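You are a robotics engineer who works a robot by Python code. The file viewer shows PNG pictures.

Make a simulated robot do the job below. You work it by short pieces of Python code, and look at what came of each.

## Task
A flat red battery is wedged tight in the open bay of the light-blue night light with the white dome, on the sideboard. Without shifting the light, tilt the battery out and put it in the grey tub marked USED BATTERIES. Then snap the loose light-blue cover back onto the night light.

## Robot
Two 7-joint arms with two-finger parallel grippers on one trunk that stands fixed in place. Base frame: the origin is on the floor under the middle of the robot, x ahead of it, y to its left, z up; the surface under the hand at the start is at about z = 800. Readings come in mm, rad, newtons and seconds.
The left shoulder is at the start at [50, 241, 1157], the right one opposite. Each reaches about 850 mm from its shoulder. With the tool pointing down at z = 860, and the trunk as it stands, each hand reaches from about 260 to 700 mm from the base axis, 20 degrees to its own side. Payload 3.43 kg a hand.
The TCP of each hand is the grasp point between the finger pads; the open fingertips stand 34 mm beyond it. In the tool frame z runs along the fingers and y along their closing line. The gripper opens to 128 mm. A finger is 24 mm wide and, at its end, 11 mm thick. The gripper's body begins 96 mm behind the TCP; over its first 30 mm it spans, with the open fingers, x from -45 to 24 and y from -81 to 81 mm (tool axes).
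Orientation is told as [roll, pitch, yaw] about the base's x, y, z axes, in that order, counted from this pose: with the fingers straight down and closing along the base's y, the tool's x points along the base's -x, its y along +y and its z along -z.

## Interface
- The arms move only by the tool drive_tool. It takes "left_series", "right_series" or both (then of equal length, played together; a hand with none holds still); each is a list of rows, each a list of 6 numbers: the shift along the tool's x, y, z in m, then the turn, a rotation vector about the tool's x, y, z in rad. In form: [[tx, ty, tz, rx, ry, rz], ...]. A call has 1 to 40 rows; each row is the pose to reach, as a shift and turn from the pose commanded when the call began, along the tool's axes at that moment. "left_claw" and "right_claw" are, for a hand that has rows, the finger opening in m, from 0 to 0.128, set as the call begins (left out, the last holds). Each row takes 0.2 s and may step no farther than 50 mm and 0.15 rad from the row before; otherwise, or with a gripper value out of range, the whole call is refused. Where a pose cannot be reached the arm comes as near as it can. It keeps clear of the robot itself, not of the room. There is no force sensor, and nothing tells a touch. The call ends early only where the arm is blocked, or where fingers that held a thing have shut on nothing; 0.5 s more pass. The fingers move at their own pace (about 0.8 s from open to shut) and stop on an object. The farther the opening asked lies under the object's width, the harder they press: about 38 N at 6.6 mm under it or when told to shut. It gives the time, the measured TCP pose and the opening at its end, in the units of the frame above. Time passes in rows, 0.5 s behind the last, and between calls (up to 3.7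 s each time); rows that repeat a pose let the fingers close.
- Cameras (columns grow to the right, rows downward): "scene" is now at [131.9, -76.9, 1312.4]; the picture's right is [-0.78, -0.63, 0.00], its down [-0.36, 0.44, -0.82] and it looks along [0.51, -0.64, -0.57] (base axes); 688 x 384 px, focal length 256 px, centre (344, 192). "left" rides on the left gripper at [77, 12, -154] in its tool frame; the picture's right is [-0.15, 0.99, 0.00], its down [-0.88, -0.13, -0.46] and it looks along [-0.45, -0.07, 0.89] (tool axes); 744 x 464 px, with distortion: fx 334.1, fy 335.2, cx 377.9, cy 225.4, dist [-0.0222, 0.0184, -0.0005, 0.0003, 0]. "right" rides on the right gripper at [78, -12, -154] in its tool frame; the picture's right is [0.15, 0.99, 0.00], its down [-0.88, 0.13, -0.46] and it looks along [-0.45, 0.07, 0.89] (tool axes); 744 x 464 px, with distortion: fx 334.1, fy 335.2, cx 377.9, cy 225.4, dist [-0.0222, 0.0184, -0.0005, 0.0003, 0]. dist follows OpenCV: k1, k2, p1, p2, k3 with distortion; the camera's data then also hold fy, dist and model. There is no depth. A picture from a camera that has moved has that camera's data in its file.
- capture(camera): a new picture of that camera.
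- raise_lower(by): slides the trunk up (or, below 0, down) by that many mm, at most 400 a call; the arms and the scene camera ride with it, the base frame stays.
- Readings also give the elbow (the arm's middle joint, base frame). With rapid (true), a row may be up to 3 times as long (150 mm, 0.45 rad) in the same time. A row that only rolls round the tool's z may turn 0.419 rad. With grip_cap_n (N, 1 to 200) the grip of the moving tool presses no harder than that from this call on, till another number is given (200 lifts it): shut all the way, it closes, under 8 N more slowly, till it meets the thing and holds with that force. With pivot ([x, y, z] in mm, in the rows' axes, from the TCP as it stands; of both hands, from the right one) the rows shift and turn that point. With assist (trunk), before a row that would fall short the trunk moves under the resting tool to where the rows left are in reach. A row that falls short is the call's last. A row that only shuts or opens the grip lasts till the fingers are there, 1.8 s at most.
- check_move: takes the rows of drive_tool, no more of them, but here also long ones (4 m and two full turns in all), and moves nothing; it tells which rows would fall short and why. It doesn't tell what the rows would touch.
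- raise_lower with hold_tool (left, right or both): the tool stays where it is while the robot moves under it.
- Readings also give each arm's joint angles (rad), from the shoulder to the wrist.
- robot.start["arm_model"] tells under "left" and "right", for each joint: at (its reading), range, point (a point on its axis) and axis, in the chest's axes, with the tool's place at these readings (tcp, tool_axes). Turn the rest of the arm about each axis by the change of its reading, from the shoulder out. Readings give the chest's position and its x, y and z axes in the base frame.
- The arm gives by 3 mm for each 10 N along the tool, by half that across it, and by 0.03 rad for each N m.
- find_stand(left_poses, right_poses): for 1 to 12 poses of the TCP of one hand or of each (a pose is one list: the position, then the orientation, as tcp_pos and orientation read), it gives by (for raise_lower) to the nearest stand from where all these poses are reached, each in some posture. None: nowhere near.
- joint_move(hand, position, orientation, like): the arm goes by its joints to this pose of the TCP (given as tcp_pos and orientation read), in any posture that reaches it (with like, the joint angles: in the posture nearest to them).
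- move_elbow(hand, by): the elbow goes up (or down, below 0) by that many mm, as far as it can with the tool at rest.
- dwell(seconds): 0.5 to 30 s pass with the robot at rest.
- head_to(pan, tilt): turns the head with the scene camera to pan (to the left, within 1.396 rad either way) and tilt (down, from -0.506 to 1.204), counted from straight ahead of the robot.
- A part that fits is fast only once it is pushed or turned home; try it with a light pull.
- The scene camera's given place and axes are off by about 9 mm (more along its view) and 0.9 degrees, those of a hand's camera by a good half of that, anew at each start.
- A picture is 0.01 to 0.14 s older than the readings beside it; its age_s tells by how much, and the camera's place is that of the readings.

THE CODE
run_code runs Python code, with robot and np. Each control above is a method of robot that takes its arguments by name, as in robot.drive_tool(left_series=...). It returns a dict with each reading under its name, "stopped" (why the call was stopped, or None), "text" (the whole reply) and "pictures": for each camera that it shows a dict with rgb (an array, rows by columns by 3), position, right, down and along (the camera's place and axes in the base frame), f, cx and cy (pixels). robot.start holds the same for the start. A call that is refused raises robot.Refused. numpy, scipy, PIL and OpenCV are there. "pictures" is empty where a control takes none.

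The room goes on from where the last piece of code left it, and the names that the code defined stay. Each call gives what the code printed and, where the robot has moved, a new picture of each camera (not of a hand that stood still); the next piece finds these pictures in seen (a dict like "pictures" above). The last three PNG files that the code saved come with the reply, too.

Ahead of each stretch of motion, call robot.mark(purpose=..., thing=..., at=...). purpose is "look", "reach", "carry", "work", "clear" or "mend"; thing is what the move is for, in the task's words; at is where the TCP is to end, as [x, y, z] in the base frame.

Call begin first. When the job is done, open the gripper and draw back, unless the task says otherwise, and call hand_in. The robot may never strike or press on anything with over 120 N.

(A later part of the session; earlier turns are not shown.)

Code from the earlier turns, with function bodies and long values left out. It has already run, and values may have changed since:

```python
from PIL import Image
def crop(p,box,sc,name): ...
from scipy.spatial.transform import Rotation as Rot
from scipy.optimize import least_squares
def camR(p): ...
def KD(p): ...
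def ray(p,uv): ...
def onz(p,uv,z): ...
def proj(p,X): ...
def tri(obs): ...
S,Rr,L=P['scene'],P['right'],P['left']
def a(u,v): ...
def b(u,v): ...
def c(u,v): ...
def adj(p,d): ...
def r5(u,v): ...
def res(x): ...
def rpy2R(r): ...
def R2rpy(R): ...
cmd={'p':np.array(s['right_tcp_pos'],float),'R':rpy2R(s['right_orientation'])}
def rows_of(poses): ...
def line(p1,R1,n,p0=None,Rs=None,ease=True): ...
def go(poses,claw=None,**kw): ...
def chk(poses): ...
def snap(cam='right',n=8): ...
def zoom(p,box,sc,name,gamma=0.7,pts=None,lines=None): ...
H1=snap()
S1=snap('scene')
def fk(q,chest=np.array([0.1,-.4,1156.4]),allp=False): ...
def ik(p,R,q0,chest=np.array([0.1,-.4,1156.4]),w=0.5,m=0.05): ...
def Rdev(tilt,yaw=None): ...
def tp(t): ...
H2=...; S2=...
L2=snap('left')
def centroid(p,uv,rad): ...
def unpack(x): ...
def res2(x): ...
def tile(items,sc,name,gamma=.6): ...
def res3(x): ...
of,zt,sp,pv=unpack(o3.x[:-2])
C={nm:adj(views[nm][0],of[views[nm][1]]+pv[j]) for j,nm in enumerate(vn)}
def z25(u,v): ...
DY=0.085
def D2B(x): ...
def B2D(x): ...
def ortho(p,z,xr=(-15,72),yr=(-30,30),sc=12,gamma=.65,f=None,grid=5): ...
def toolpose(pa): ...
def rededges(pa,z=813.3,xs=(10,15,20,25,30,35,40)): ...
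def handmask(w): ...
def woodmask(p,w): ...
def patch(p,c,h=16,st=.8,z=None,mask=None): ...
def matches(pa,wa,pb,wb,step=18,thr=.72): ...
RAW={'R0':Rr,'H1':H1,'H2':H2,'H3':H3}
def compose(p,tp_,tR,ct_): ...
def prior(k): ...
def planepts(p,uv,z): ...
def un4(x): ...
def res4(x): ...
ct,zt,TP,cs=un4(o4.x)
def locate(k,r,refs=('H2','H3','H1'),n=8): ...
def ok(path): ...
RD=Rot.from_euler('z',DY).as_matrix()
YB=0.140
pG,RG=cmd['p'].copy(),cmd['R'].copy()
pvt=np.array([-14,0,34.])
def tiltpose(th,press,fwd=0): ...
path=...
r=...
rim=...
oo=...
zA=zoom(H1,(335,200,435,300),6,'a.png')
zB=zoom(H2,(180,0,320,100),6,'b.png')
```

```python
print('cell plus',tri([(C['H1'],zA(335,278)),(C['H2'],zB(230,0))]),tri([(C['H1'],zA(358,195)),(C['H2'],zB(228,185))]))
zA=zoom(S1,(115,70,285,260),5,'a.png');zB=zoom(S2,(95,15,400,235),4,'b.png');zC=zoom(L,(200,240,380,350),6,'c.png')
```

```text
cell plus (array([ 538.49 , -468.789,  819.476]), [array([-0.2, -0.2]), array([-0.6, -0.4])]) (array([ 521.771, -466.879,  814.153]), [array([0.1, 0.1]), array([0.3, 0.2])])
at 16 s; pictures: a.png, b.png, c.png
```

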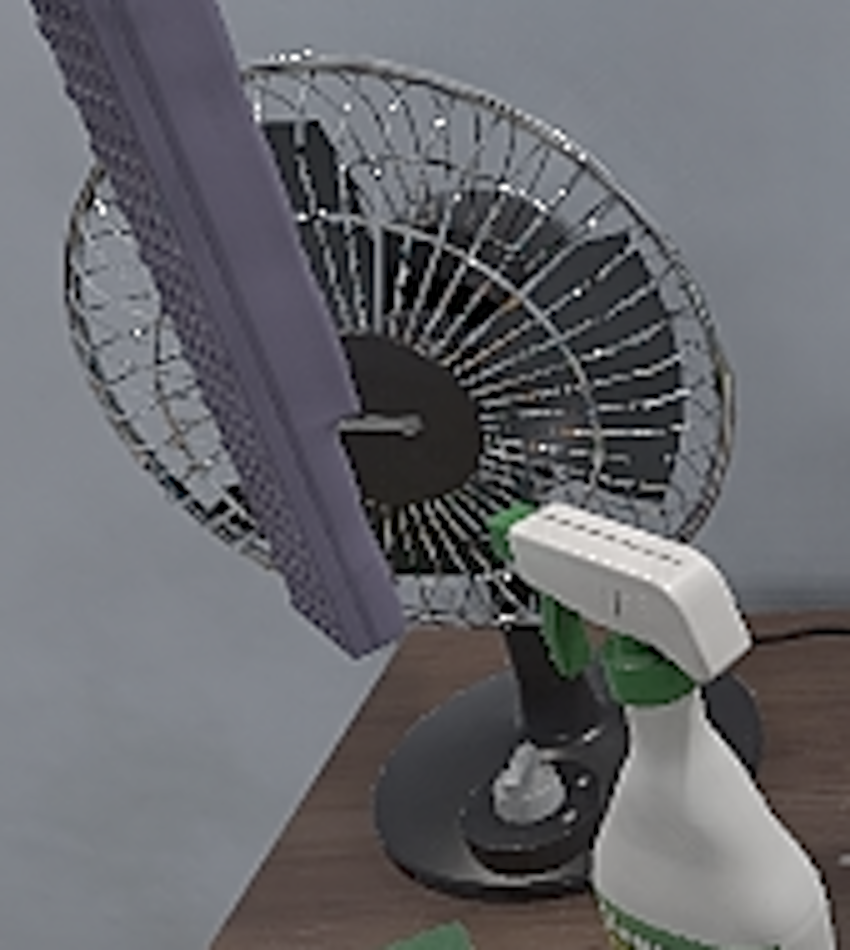

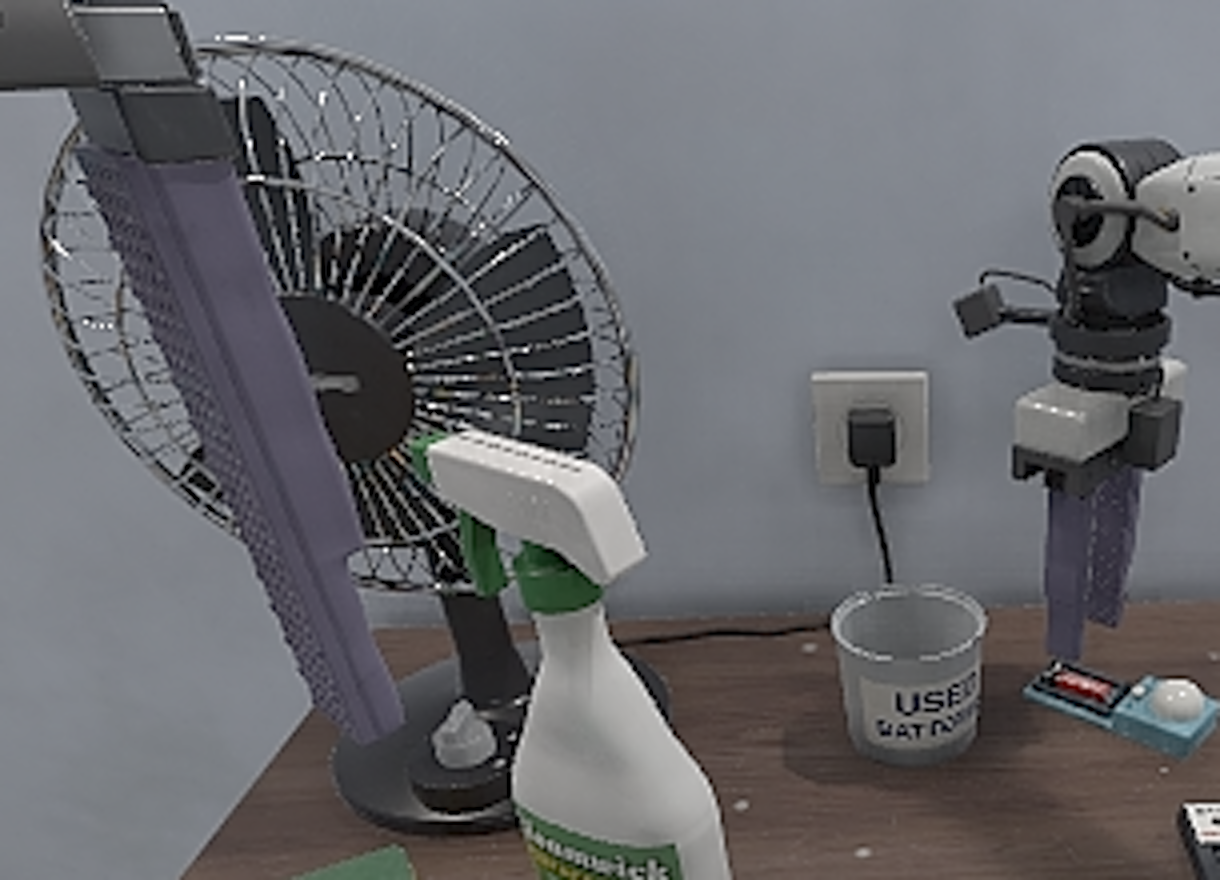

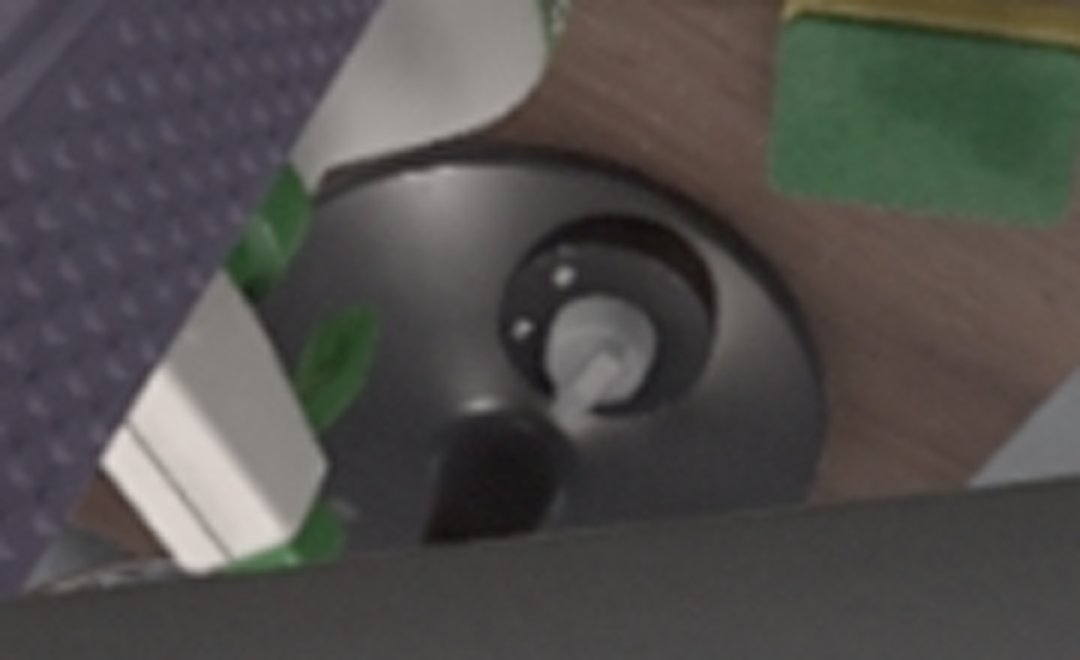

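```python
print('logo',tri([(C['S1'],zA(420,426)),(C['S2'],zB(358,384))]))
print('blade tip',tri([(C['S1'],zA(627,233)),(C['S2'],zB(547,227))]))
print('clip',tri([(C['S1'],zA(728,392)),(C['S2'],zB(634,380))]))
ring={'S1':[zA(*u) for u in((68,285),(100,170),(330,63),(560,140),(690,290),(728,400),(690,540),(440,622),(160,478),(90,370))],'S2':[zB(*u) for u in((45,230),(75,130),(250,46),(490,135),(600,290),(634,400),(615,485),(400,588),(150,470),(70,350))]}
def rr(x):
    n=np.array([np.cos(x[4]),np.sin(x[4]),0]);out=[]
    for k,v in ring.items():
        for uv in v:
            o_,d=ray(C[k],uv);X=o_+d*((x[:3]-o_)@n)/(d@n);out.append((np.linalg.norm(X-x[:3])-x[3])/np.linalg.norm(X-o_)*256)
    return out
oo=least_squares(rr,[700,-300,1050,120,2.4]);print(oo.x,oo.fun)
o_,d=ray(C['S2'],zB(952,305));p_,R_=TP['H2'];n=R_[:,1]
for yy in(-30,-12): print('camera tip in tool',R_.T@(o_+d*((p_+yy*n-o_)@n)/(d@n)-p_))
```

```text
logo (array([ 654.692, -258.343, 1062.76 ]), [array([ 0.2, -0. ]), array([-0.3,  0. ])])
blade tip (array([ 652.95 , -365.933, 1116.523]), [array([ 0.5, -0. ]), array([-0.5,  0. ])])
clip (array([ 627.41 , -384.126, 1041.868]), [array([-0.,  0.]), array([ 0., -0.])])
[ 703.225 -279.819 1059.995  131.595    2.344] [ 0.15  -0.484  0.209  0.81  -0.448  0.302  0.615  0.046  0.036 -0.049 -0.221 -0.208 -0.07   0.62  -1.559  0.294 -0.058 -0.582  0.701 -0.052]
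camera tip in tool [  89.525  -30.    -173.811]
camera tip in tool [ 102.667  -12.    -168.532]
at 16 s; pictures: none, as the robot has not moved
```

```python
from scipy.interpolate import PchipInterpolator
def curve(wps,n):
    P_=np.array([cmd['p']]+[np.array(w[0],float) for w in wps]);rv=np.array([np.zeros(3)]+[Rot.from_matrix(cmd['R'].T@w[1]).as_rotvec() for w in wps])
    d=np.r_[0,np.cumsum(np.hypot(np.linalg.norm(np.diff(P_,axis=0),axis=1),100*np.linalg.norm(np.diff(rv,axis=0),axis=1)))]
    f=PchipInterpolator(d/d[-1],np.c_[P_,rv]);out=[]
    for i in range(1,n+1):
        t=i/n;t=.35*t+.65*(3*t*t-2*t**3);v=f(t);out.append((v[:3],cmd['R']@Rot.from_rotvec(v[3:]).as_matrix()))
    return out
Rt=Rdev(-.04,0.03)
path=curve([([449,-587,895],Rdev(-.3,YB)),([468,-562,936],Rdev(-.18,.1)),([498,-517,952],Rdev(-.08,.05)),([517,-487,938],Rt),([518.5,-484.5,905],Rt),([518.5,-484.5,862.5],Rt)],17)
if ok(path):
    robot.mark(purpose='carry',thing='flat red battery',at=[518.5,-484.5,862.5])
    r=go(path); locate('H8',r,n=4)
    zoom(C['H8'],(250,60,520,320),4,'a.png')
```

```text
stopped None t 19.5 cmd [ 518.5 -484.5  862.5] [ 0.     0.04  -3.112] meas [519.1, -484.9, 862.6] [0.0, 0.042, -3.111] w 12.7 q [-0.983, 2.176, 0.693, 1.236, -1.134, 1.302, 0.044] chest [-0.8, -0.2, 1065.2]
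H8 n 69 corr [ 0.094 -0.601  0.286 -0.001 -0.001  0.001] tcp [ 518.183 -485.618  862.602] [ 0.     0.043 -3.11 ] tcp-cmd [-0.317 -1.118  0.102] rot-cmd [-0.    -0.003  0.002] tip(dev) [ 98.838 104.206 828.633]
at 19 s; pictures: scene, right, a.png
```

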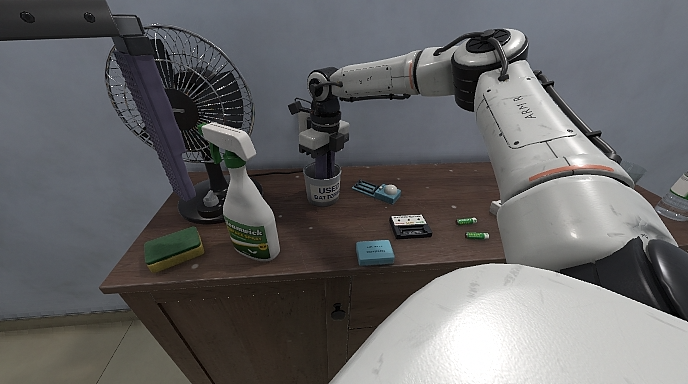

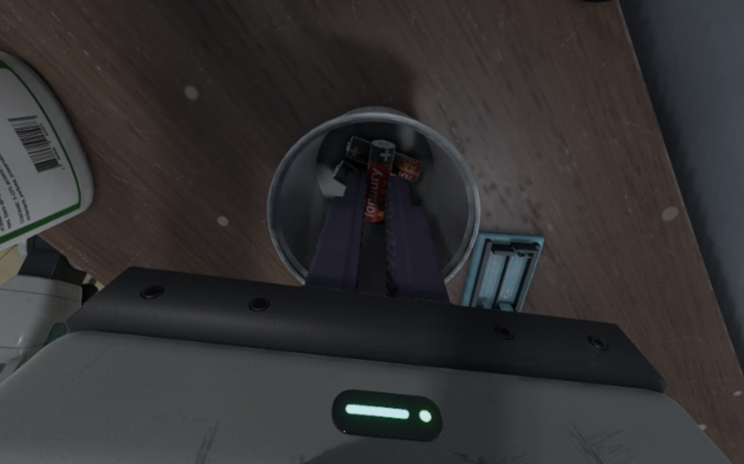

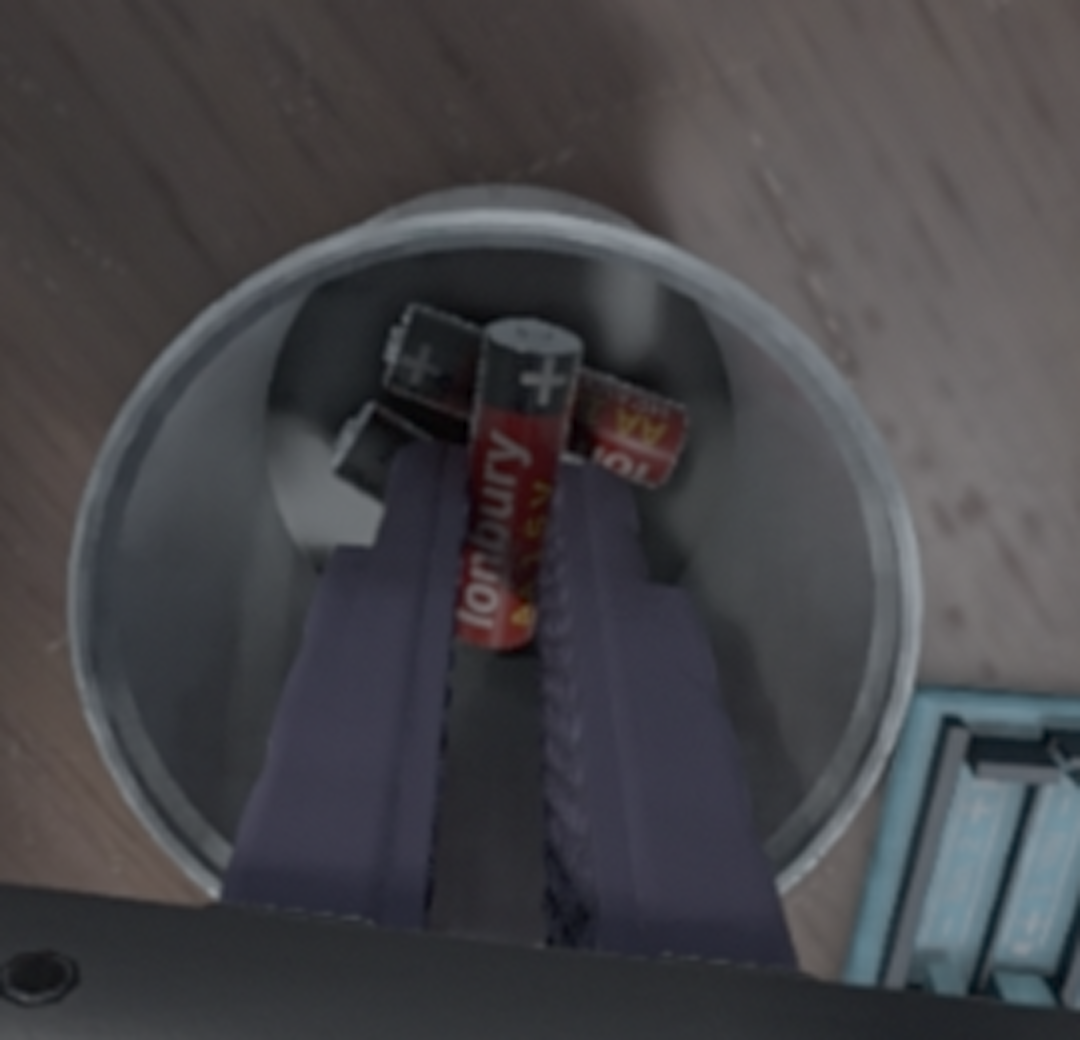

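```python
CO=np.array([302.,-404.,0]);CY=0.795
def C2B(x): return CO+np.array(x,float)@Rot.from_euler('z',CY).as_matrix().T
ims=[ortho(C[k],818,(-45,45),(-35,35),7,f=C2B) for k in('R0','H1','H6','H7')]
Image.fromarray(np.vstack([np.hstack(ims[:2]),np.hstack(ims[2:])])).save('a.png')
zoom(L2,(55,60,160,155),9,'b.png')
```

```text
at 19 s; pictures: a.png, b.png
```

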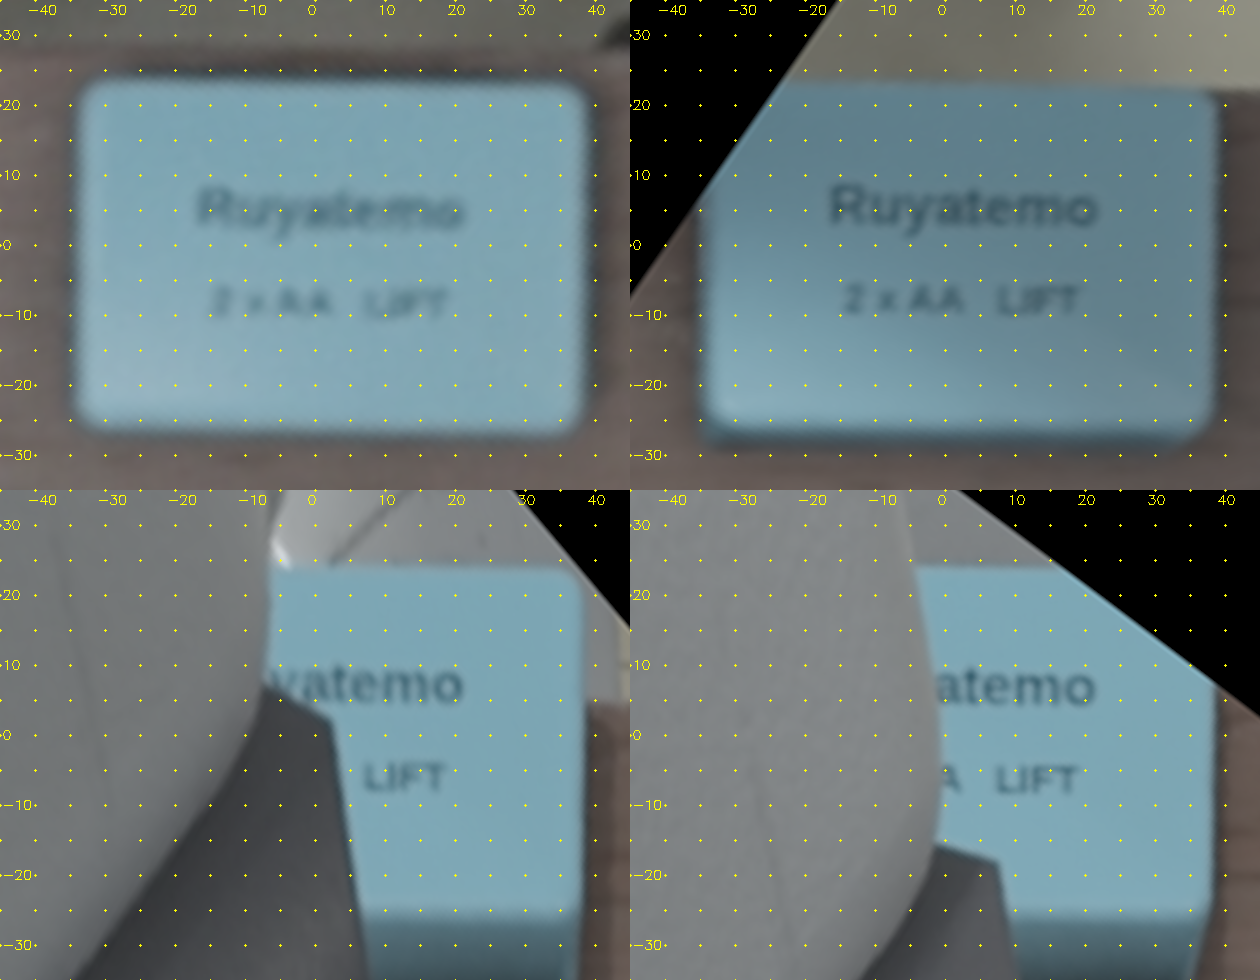

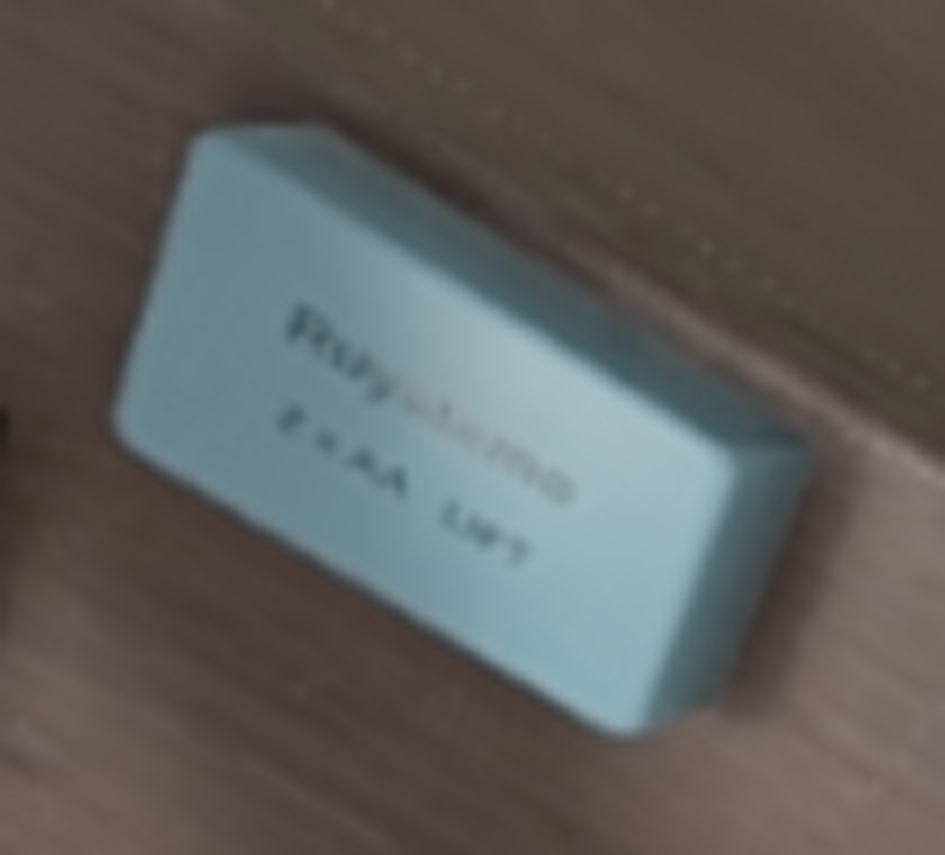

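```python
CO=C2B([2.2,-1.7,0]);CY=0.783
robot.mark(purpose='clear',thing='flat red battery',at=[515,-483,935])
p0=cmd['p'].copy()
path=[(p0,Rt)]*2+[(p0+[0,0,6],Rt),(p0+[0,0,24],Rt),(p0+[-1,0,50],Rt),(np.array([515,-483,935.]),Rt)]
if ok(path):
    r=go(path,claw=23)
    H9=snap(n=4);zoom(H9,(280,40,500,240),5,'b.png')
    Rc=Rdev(0,CY);ph=np.array([CO[0],CO[1],872.])
    path=curve([([470,-468,945],Rdev(-.02,.15)),([380,-432,930],Rdev(0,.5)),([318,-409,897],Rdev(0,.75)),(ph,Rc)],10)
    if not r['stopped'] and ok(path):
        robot.mark(purpose='reach',thing='light-blue cover',at=[float(CO[0]),float(CO[1]),840])
        r=go(path,claw=68); locate('K1',r,refs=('R0','H1','H2','H7'))
        Image.fromarray(ortho(C['K1'],819.8,(-45,45),(-40,40),11,f=C2B)).save('a.png')
```

```text
stopped None t 21.6 cmd [ 515. -483.  935.] [ 0.     0.04  -3.112] meas [514.3, -482.6, 932.9] [-0.002, 0.043, -3.111] w 22.7 q [-0.843, 2.203, 0.689, 1.204, -1.103, 1.45, 0.03] chest [-0.7, -0.3, 1065.1]
stopped None t 24.1 cmd [ 304.754 -403.62   872.   ] [ 0.     0.    -2.359] meas [304.6, -404.2, 872.6] [0.003, 0.003, -2.353] w 67.9 q [-0.372, 1.424, 0.606, 2.231, -1.539, 1.834, -0.192] chest [-0.8, -0.2, 1065.2]
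K1 n 76 corr [ 2.217  0.203  0.698  0.002 -0.    -0.007] tcp [ 305.713 -404.361  872.499] [ 0.001  0.004 -2.361] tcp-cmd [ 0.959 -0.741  0.499] rot-cmd [ 0.002 -0.003 -0.002] tip(dev) [-107.294  203.356  838.499]
at 24 s; pictures: scene, right, b.png, a.png
```

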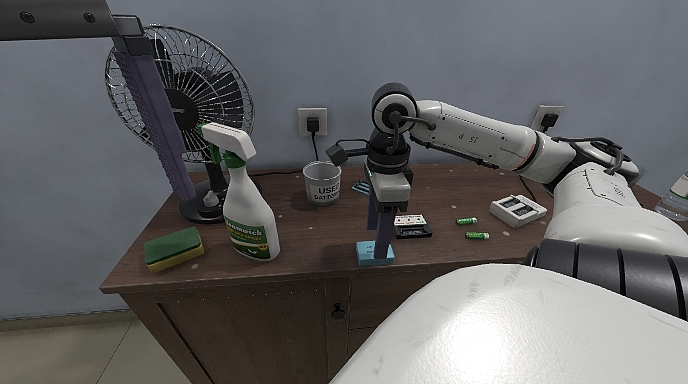

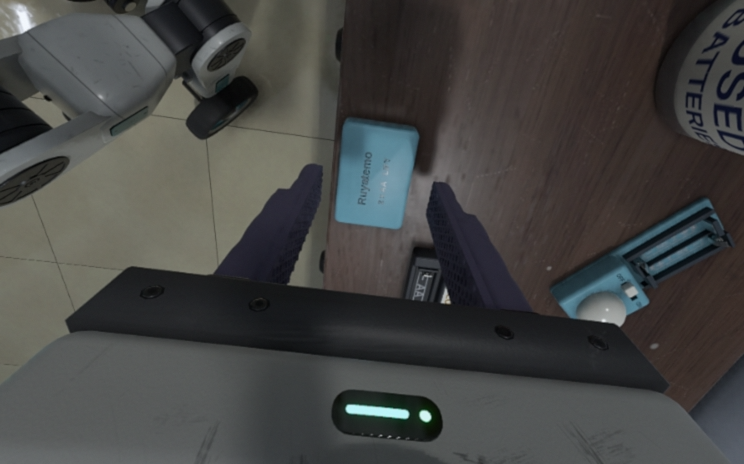

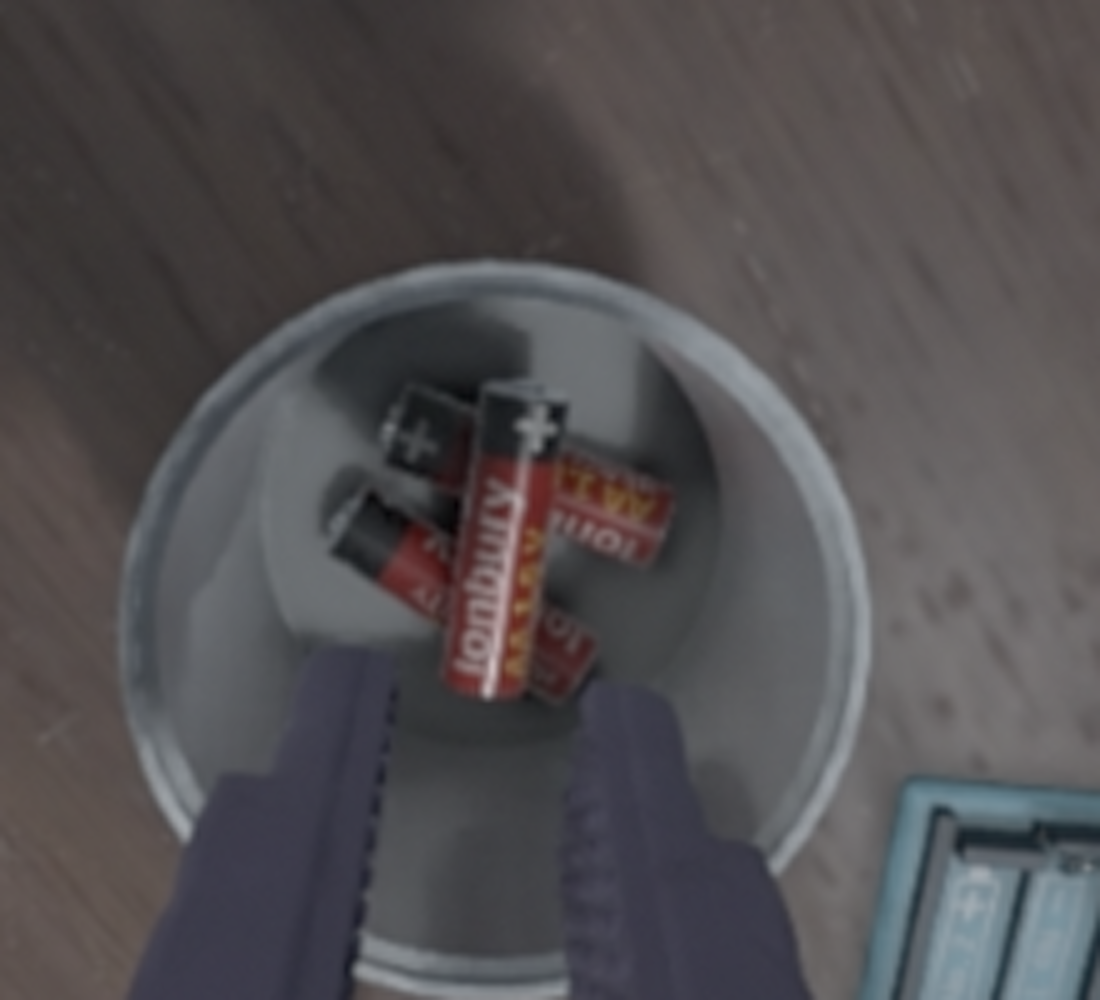

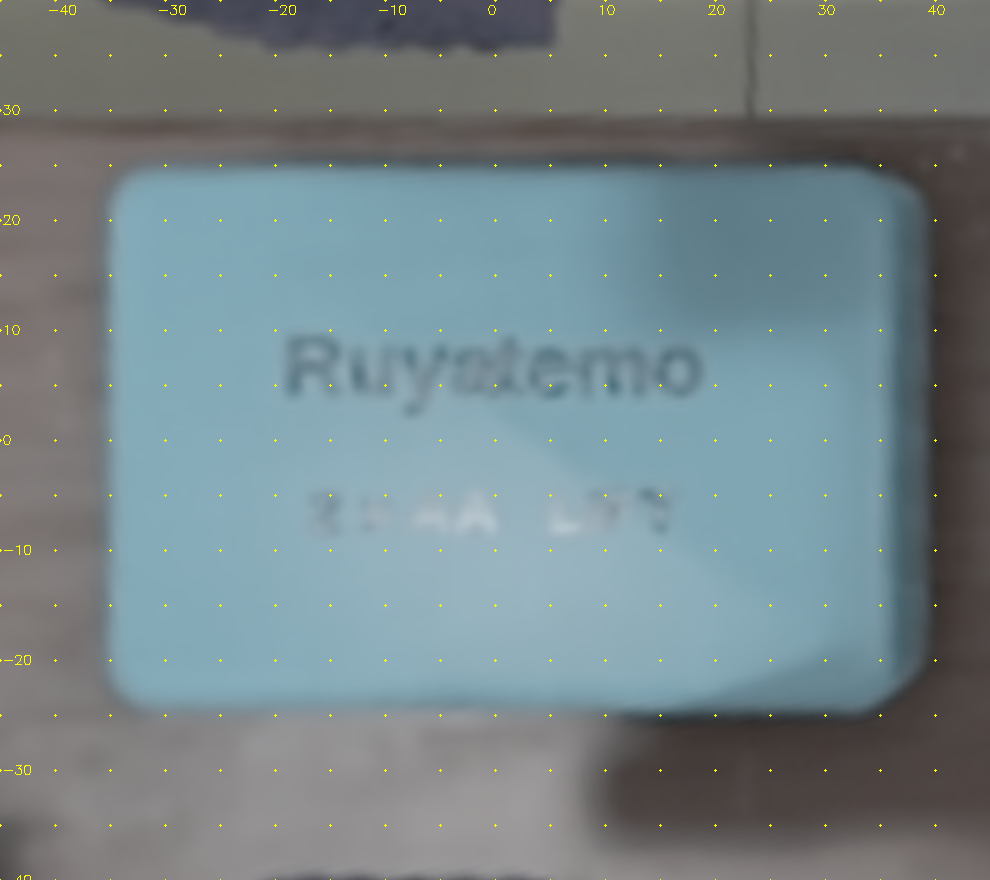

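```python
pg=np.array([CO[0]-.6,CO[1]+.8,839.5])
path=line(pg,Rc,4)
if ok(path):
    r=go(path)
    r=go([(pg,Rc)],claw=0); locate('K2',r,refs=('K1','H1','H2'))
    zoom(C['K2'],(310,95,460,270),6,'a.png')
    C['H9']=adj(H9,of['r'])
    Image.fromarray(np.vstack([ortho(C['K1'],812.7,(-20,70)),ortho(C['H8'],812.7,(-20,70))])).save('b.png')
```

```text
stopped None t 25.2 cmd [ 304.154 -402.82   839.5  ] [ 0.     0.    -2.359] meas [302.7, -403.3, 838.5] [0.001, 0.001, -2.353] w 67.9 q [-0.414, 1.381, 0.545, 2.244, -1.632, 1.775, -0.206] chest [-0.8, -0.2, 1065.2]
stopped None t 26.6 cmd [ 304.154 -402.82   839.5  ] [ 0.     0.    -2.359] meas [303.2, -403.0, 839.0] [0.001, 0.001, -2.353] w 49.2 q [-0.412, 1.384, 0.541, 2.244, -1.63, 1.772, -0.204] chest [-0.8, -0.2, 1065.2]
K2 n 72 corr [ 1.248  0.49   0.387 -0.    -0.001 -0.001] tcp [ 304.574 -402.881  839.597] [ 0.002  0.002 -2.355] tcp-cmd [ 0.42  -0.061  0.097] rot-cmd [-0.    -0.002  0.003] tip(dev) [-108.345  204.849  805.597]
at 27 s; pictures: scene, right, a.png, b.png
```

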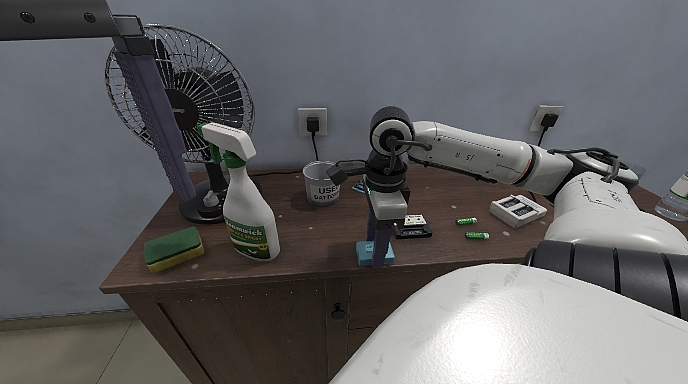

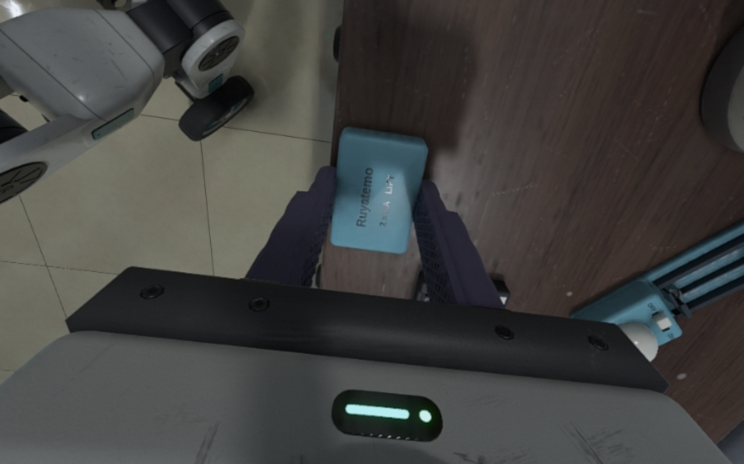

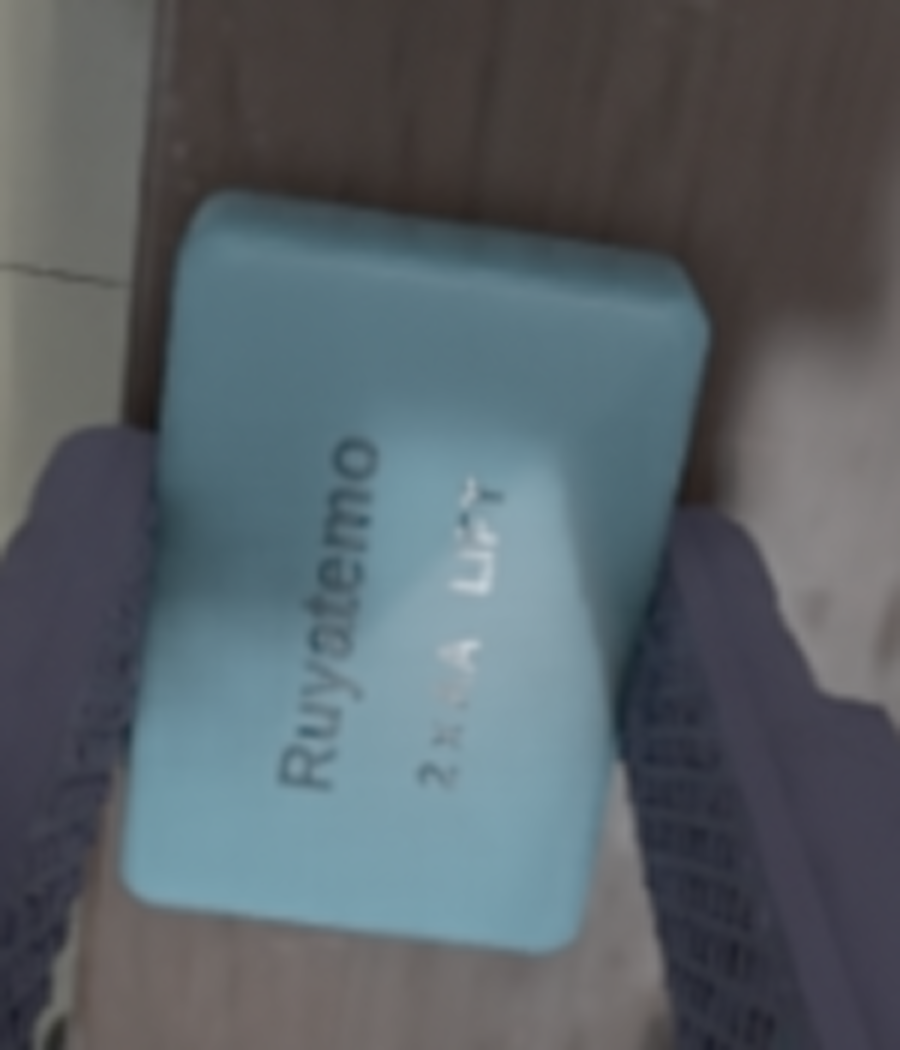

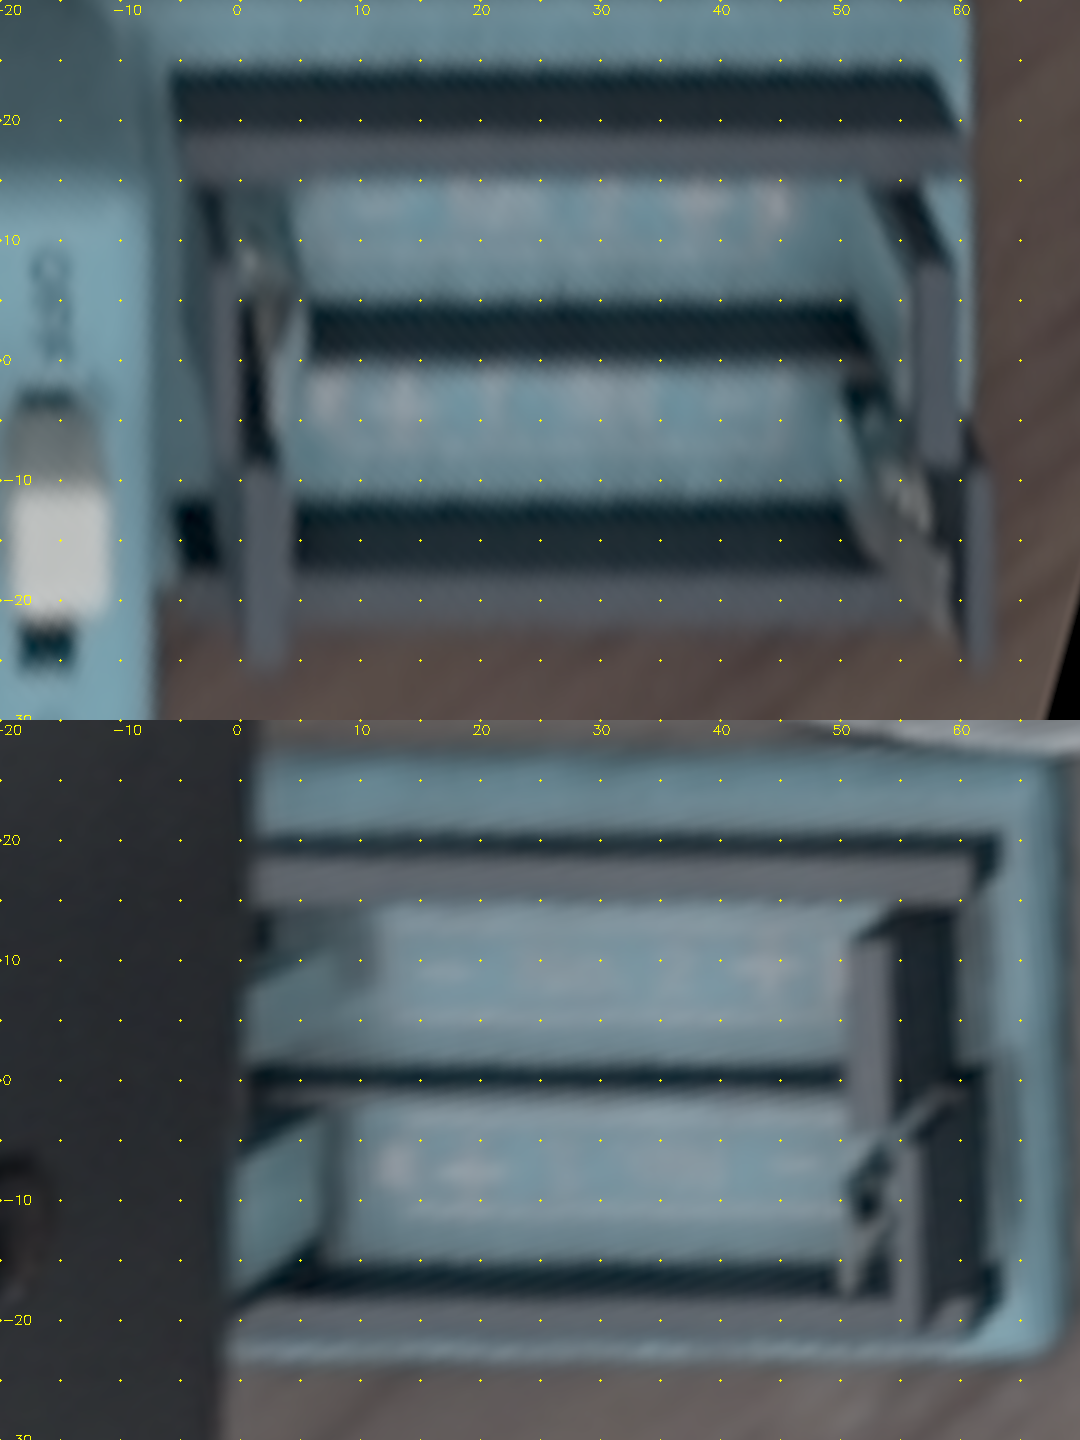

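```python
def tcam(k):
    q=dict(RAW[k]);q['position']=ct['position'];q['right'],q['down'],q['along']=camR(ct).T;return q
TF=lambda x:np.array(x,float)*[1,-1,1]
Image.fromarray(ortho(tcam('K2'),19.8,(-45,48),(-35,35),11,f=TF)).save('a.png')
Rp=Rdev(0,DY-.004);ph=D2B([27.9,-1.45,864])
path=curve([([306,-405,862],Rc),([335,-441,895],Rdev(0,.66)),([385,-505,903],Rdev(0,.4)),([440,-572,896],Rdev(0,.14)),(ph+[0,0,16],Rp),(ph,Rp)],14)
if ok(path):
    robot.mark(purpose='carry',thing='light-blue cover',at=[float(ph[0]),float(ph[1]),846.4])
    r=go(path); locate('K3',r)
    zoom(C['K3'],(310,85,460,300),5,'b.png')
    Image.fromarray(np.vstack([ortho(C['K3'],807.5,(-35,75),(-33,30),9),ortho(C['K3'],TP['K3'][0][2]-19.8,(-35,75),(-33,30),9)])).save('c.png')
```

```text
stopped None t 29.8 cmd [ 457.922 -596.876  864.   ] [ 0.     0.    -3.061] meas [457.3, -595.3, 863.2] [0.002, 0.004, -3.06] w 49.2 q [-0.866, 2.018, 0.548, 1.105, -1.145, 1.382, -0.29] chest [-0.7, -0.2, 1064.8]
K3 n 141 corr [ 0.056  0.035  1.154  0.001 -0.     0.001] tcp [ 457.386 -595.719  863.99 ] [ 0.001  0.006 -3.059] tcp-cmd [-0.537  1.158 -0.01 ] rot-cmd [-0.001 -0.006  0.001] tip(dev) [ 27.663  -0.289 829.991]
at 30 s; pictures: scene, right, a.png, b.png, c.png
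```

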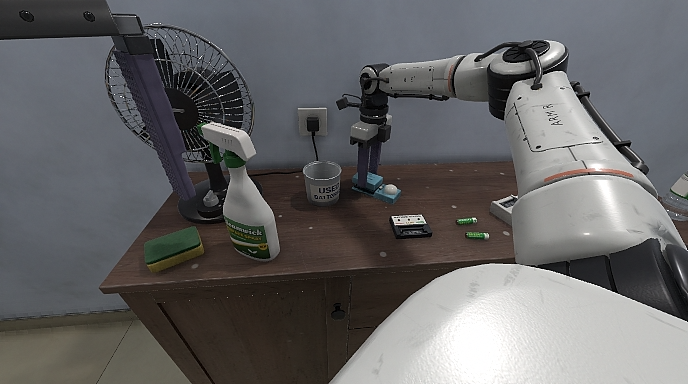

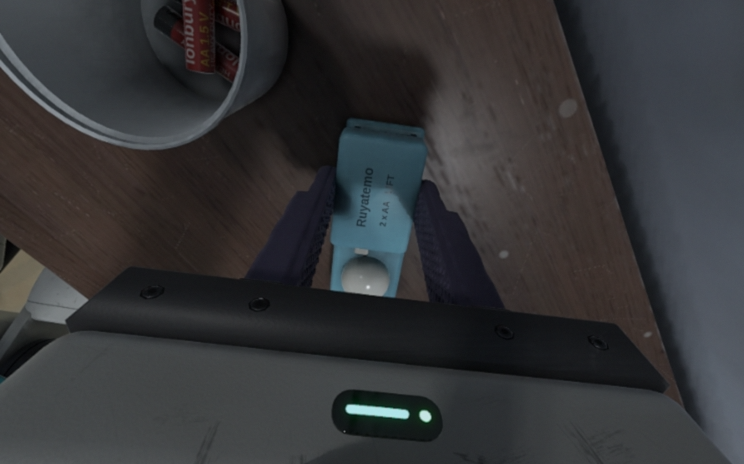

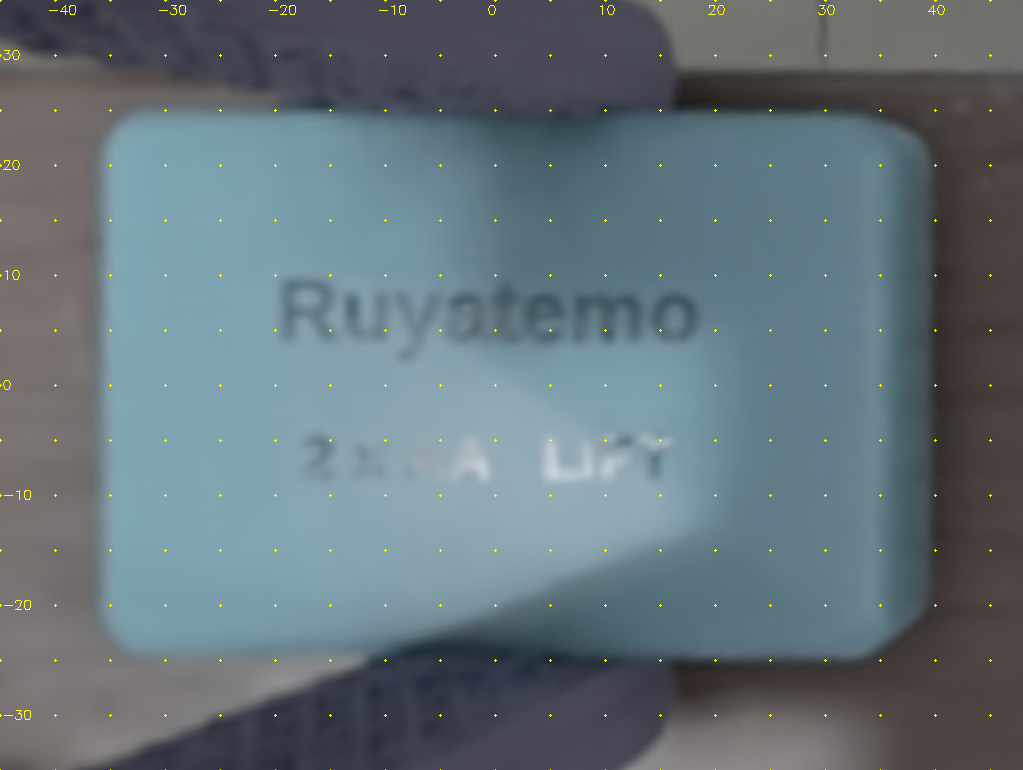

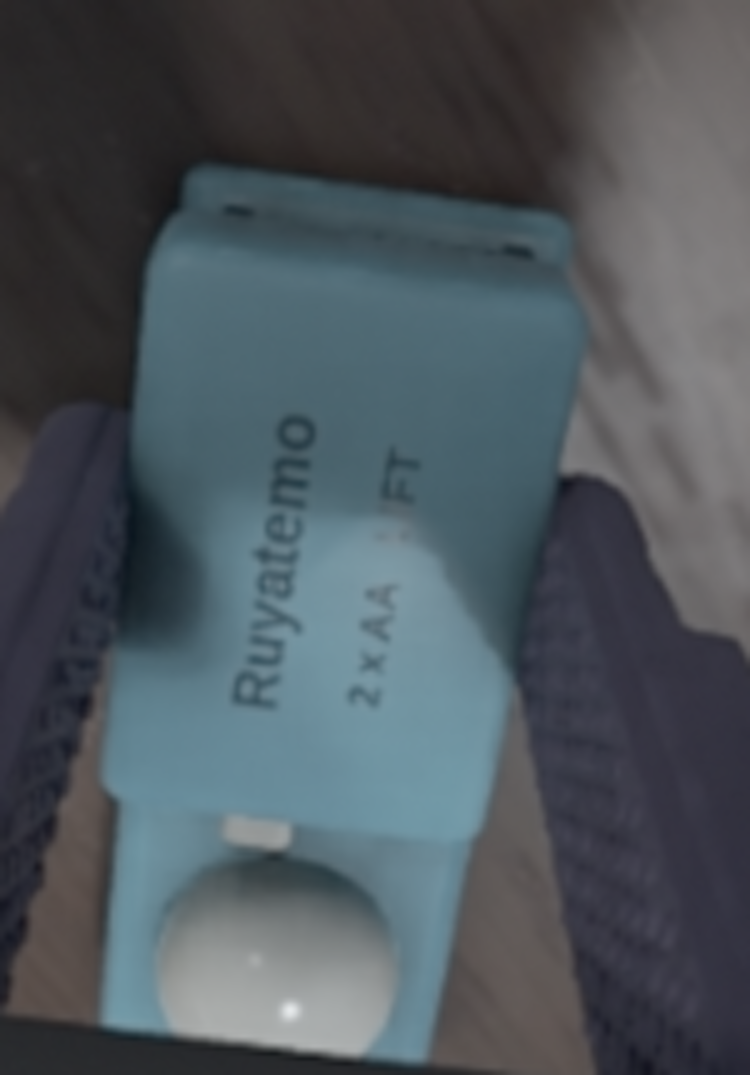

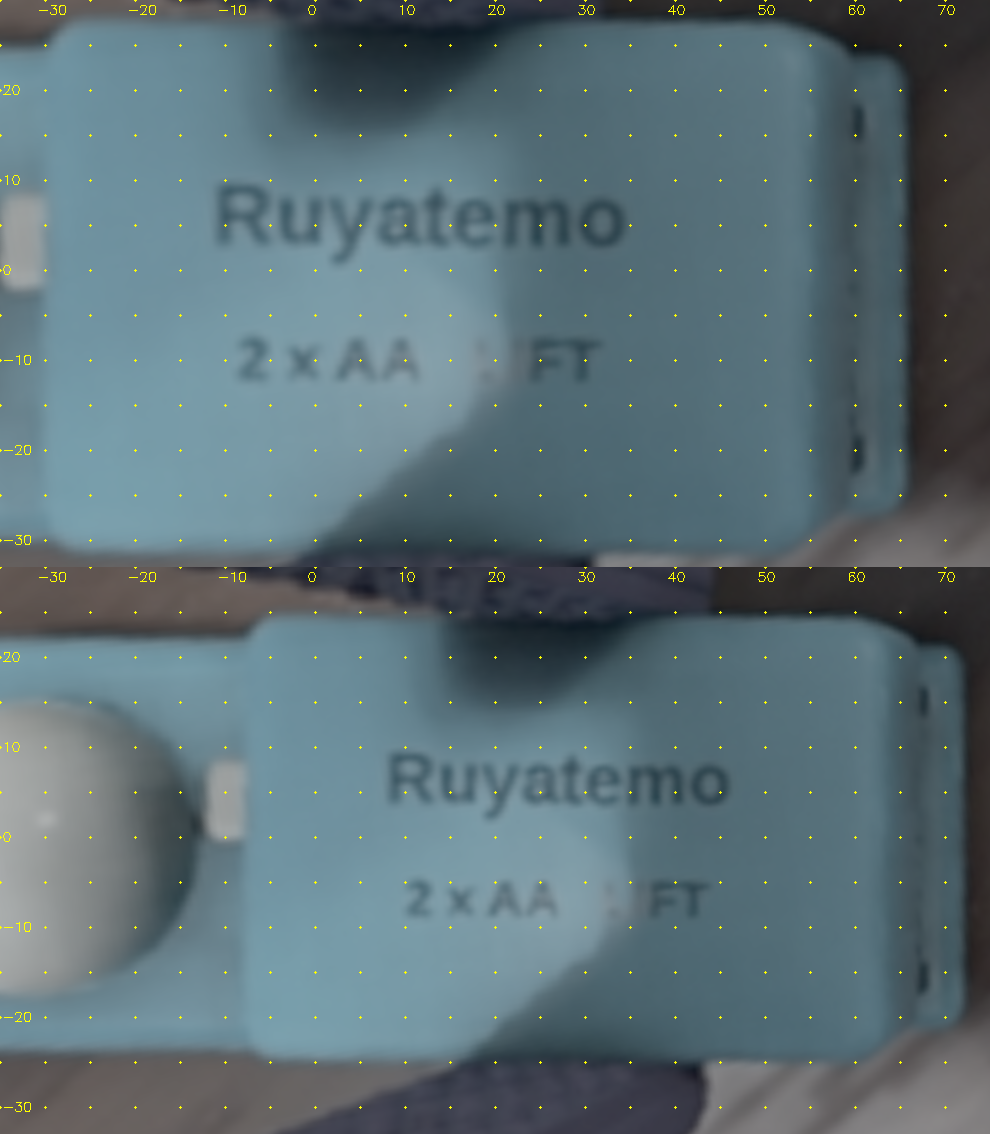

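```python
Rp=Rdev(0.003,DY-.002)
p1=cmd['p']+RD@[.8,-1.55,-3.5]
r=go(line(p1,Rp,2)); locate('K4',r)
def covc(k): return B2D(TP[k][0]+TP[k][1]@[-.5,0,38.9])
print(covc('K3'),covc('K4'))
Image.fromarray(np.vstack([ortho(C['K4'],807.5,(-35,75),(-33,30),9),ortho(C['K4'],TP['K4'][0][2]-19.8,(-35,75),(-33,30),9)])).save('c.png')
```

```text
stopped None t 30.5 cmd [ 458.851 -598.353  860.5  ] [ 0.    -0.003 -3.059] meas [459.7, -596.8, 861.0] [0.0, -0.009, -3.061] w 49.2 q [-0.892, 2.035, 0.553, 1.075, -1.127, 1.388, -0.305] chest [-0.7, -0.2, 1064.8]
K4 n 138 corr [-0.154  0.725  0.215  0.001 -0.001  0.001] tcp [ 458.406 -597.394  861.687] [-0.001 -0.008 -3.06 ] tcp-cmd [-0.445  0.958  1.187] rot-cmd [ 0.001  0.005 -0.001] tip(dev) [ 28.07   -1.959 827.688]
[ 27.191  -0.294 825.088] [ 27.531  -1.951 822.792]
at 31 s; pictures: scene, c.png
```

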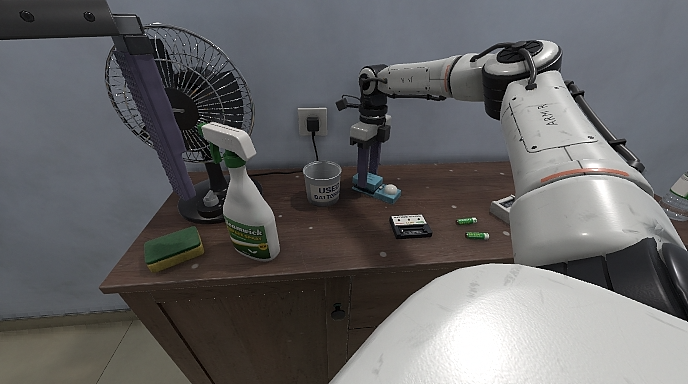

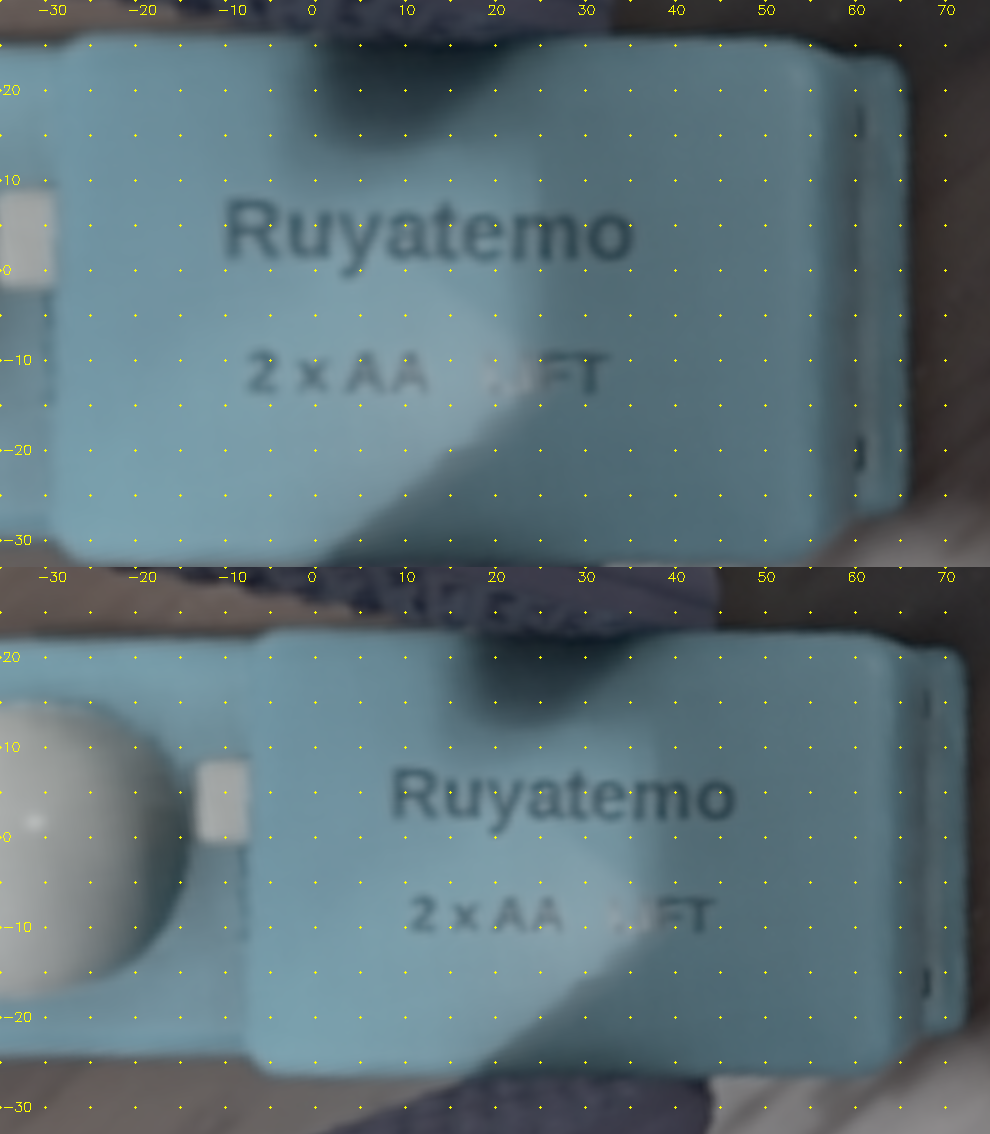

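```python
Rp=Rdev(-0.001,DY-.001)
p1=cmd['p']+RD@[.3,.3,0];p1[2]=843.5
path=line(p1,Rp,6)
if ok(path):
    r=go(path); locate('K5',r);print(covc('K5'))
    S4=snap('scene');tile([(S2,(346,165,406,210)),(S4,(346,165,406,210))],12,'b.png')
    Image.fromarray(np.vstack([ortho(C['K5'],807.5,(-35,75),(-33,30),9),ortho(C['K5'],TP['K5'][0][2]-19.8,(-35,75),(-33,30),9)])).save('c.png')
```

```text
stopped None t 32.1 cmd [ 459.125 -598.028  843.5  ] [ 0.     0.001 -3.058] meas [458.5, -597.3, 844.9] [0.001, -0.002, -3.061] w 49.2 q [-0.922, 2.026, 0.546, 1.087, -1.124, 1.34, -0.305] chest [-1.0, 0.0, 1064.7]
K5 n 94 corr [ 0.787  0.519  0.904  0.001 -0.001  0.001] tcp [ 458.886 -597.734  845.266] [-0.     0.001 -3.059] tcp-cmd [-0.239  0.294  1.766] rot-cmd [ 0.    -0.    -0.002] tip(dev) [ 28.823  -2.371 811.266]
[ 28.328  -2.368 806.365]
at 32 s; pictures: scene, right, b.png, c.png
```

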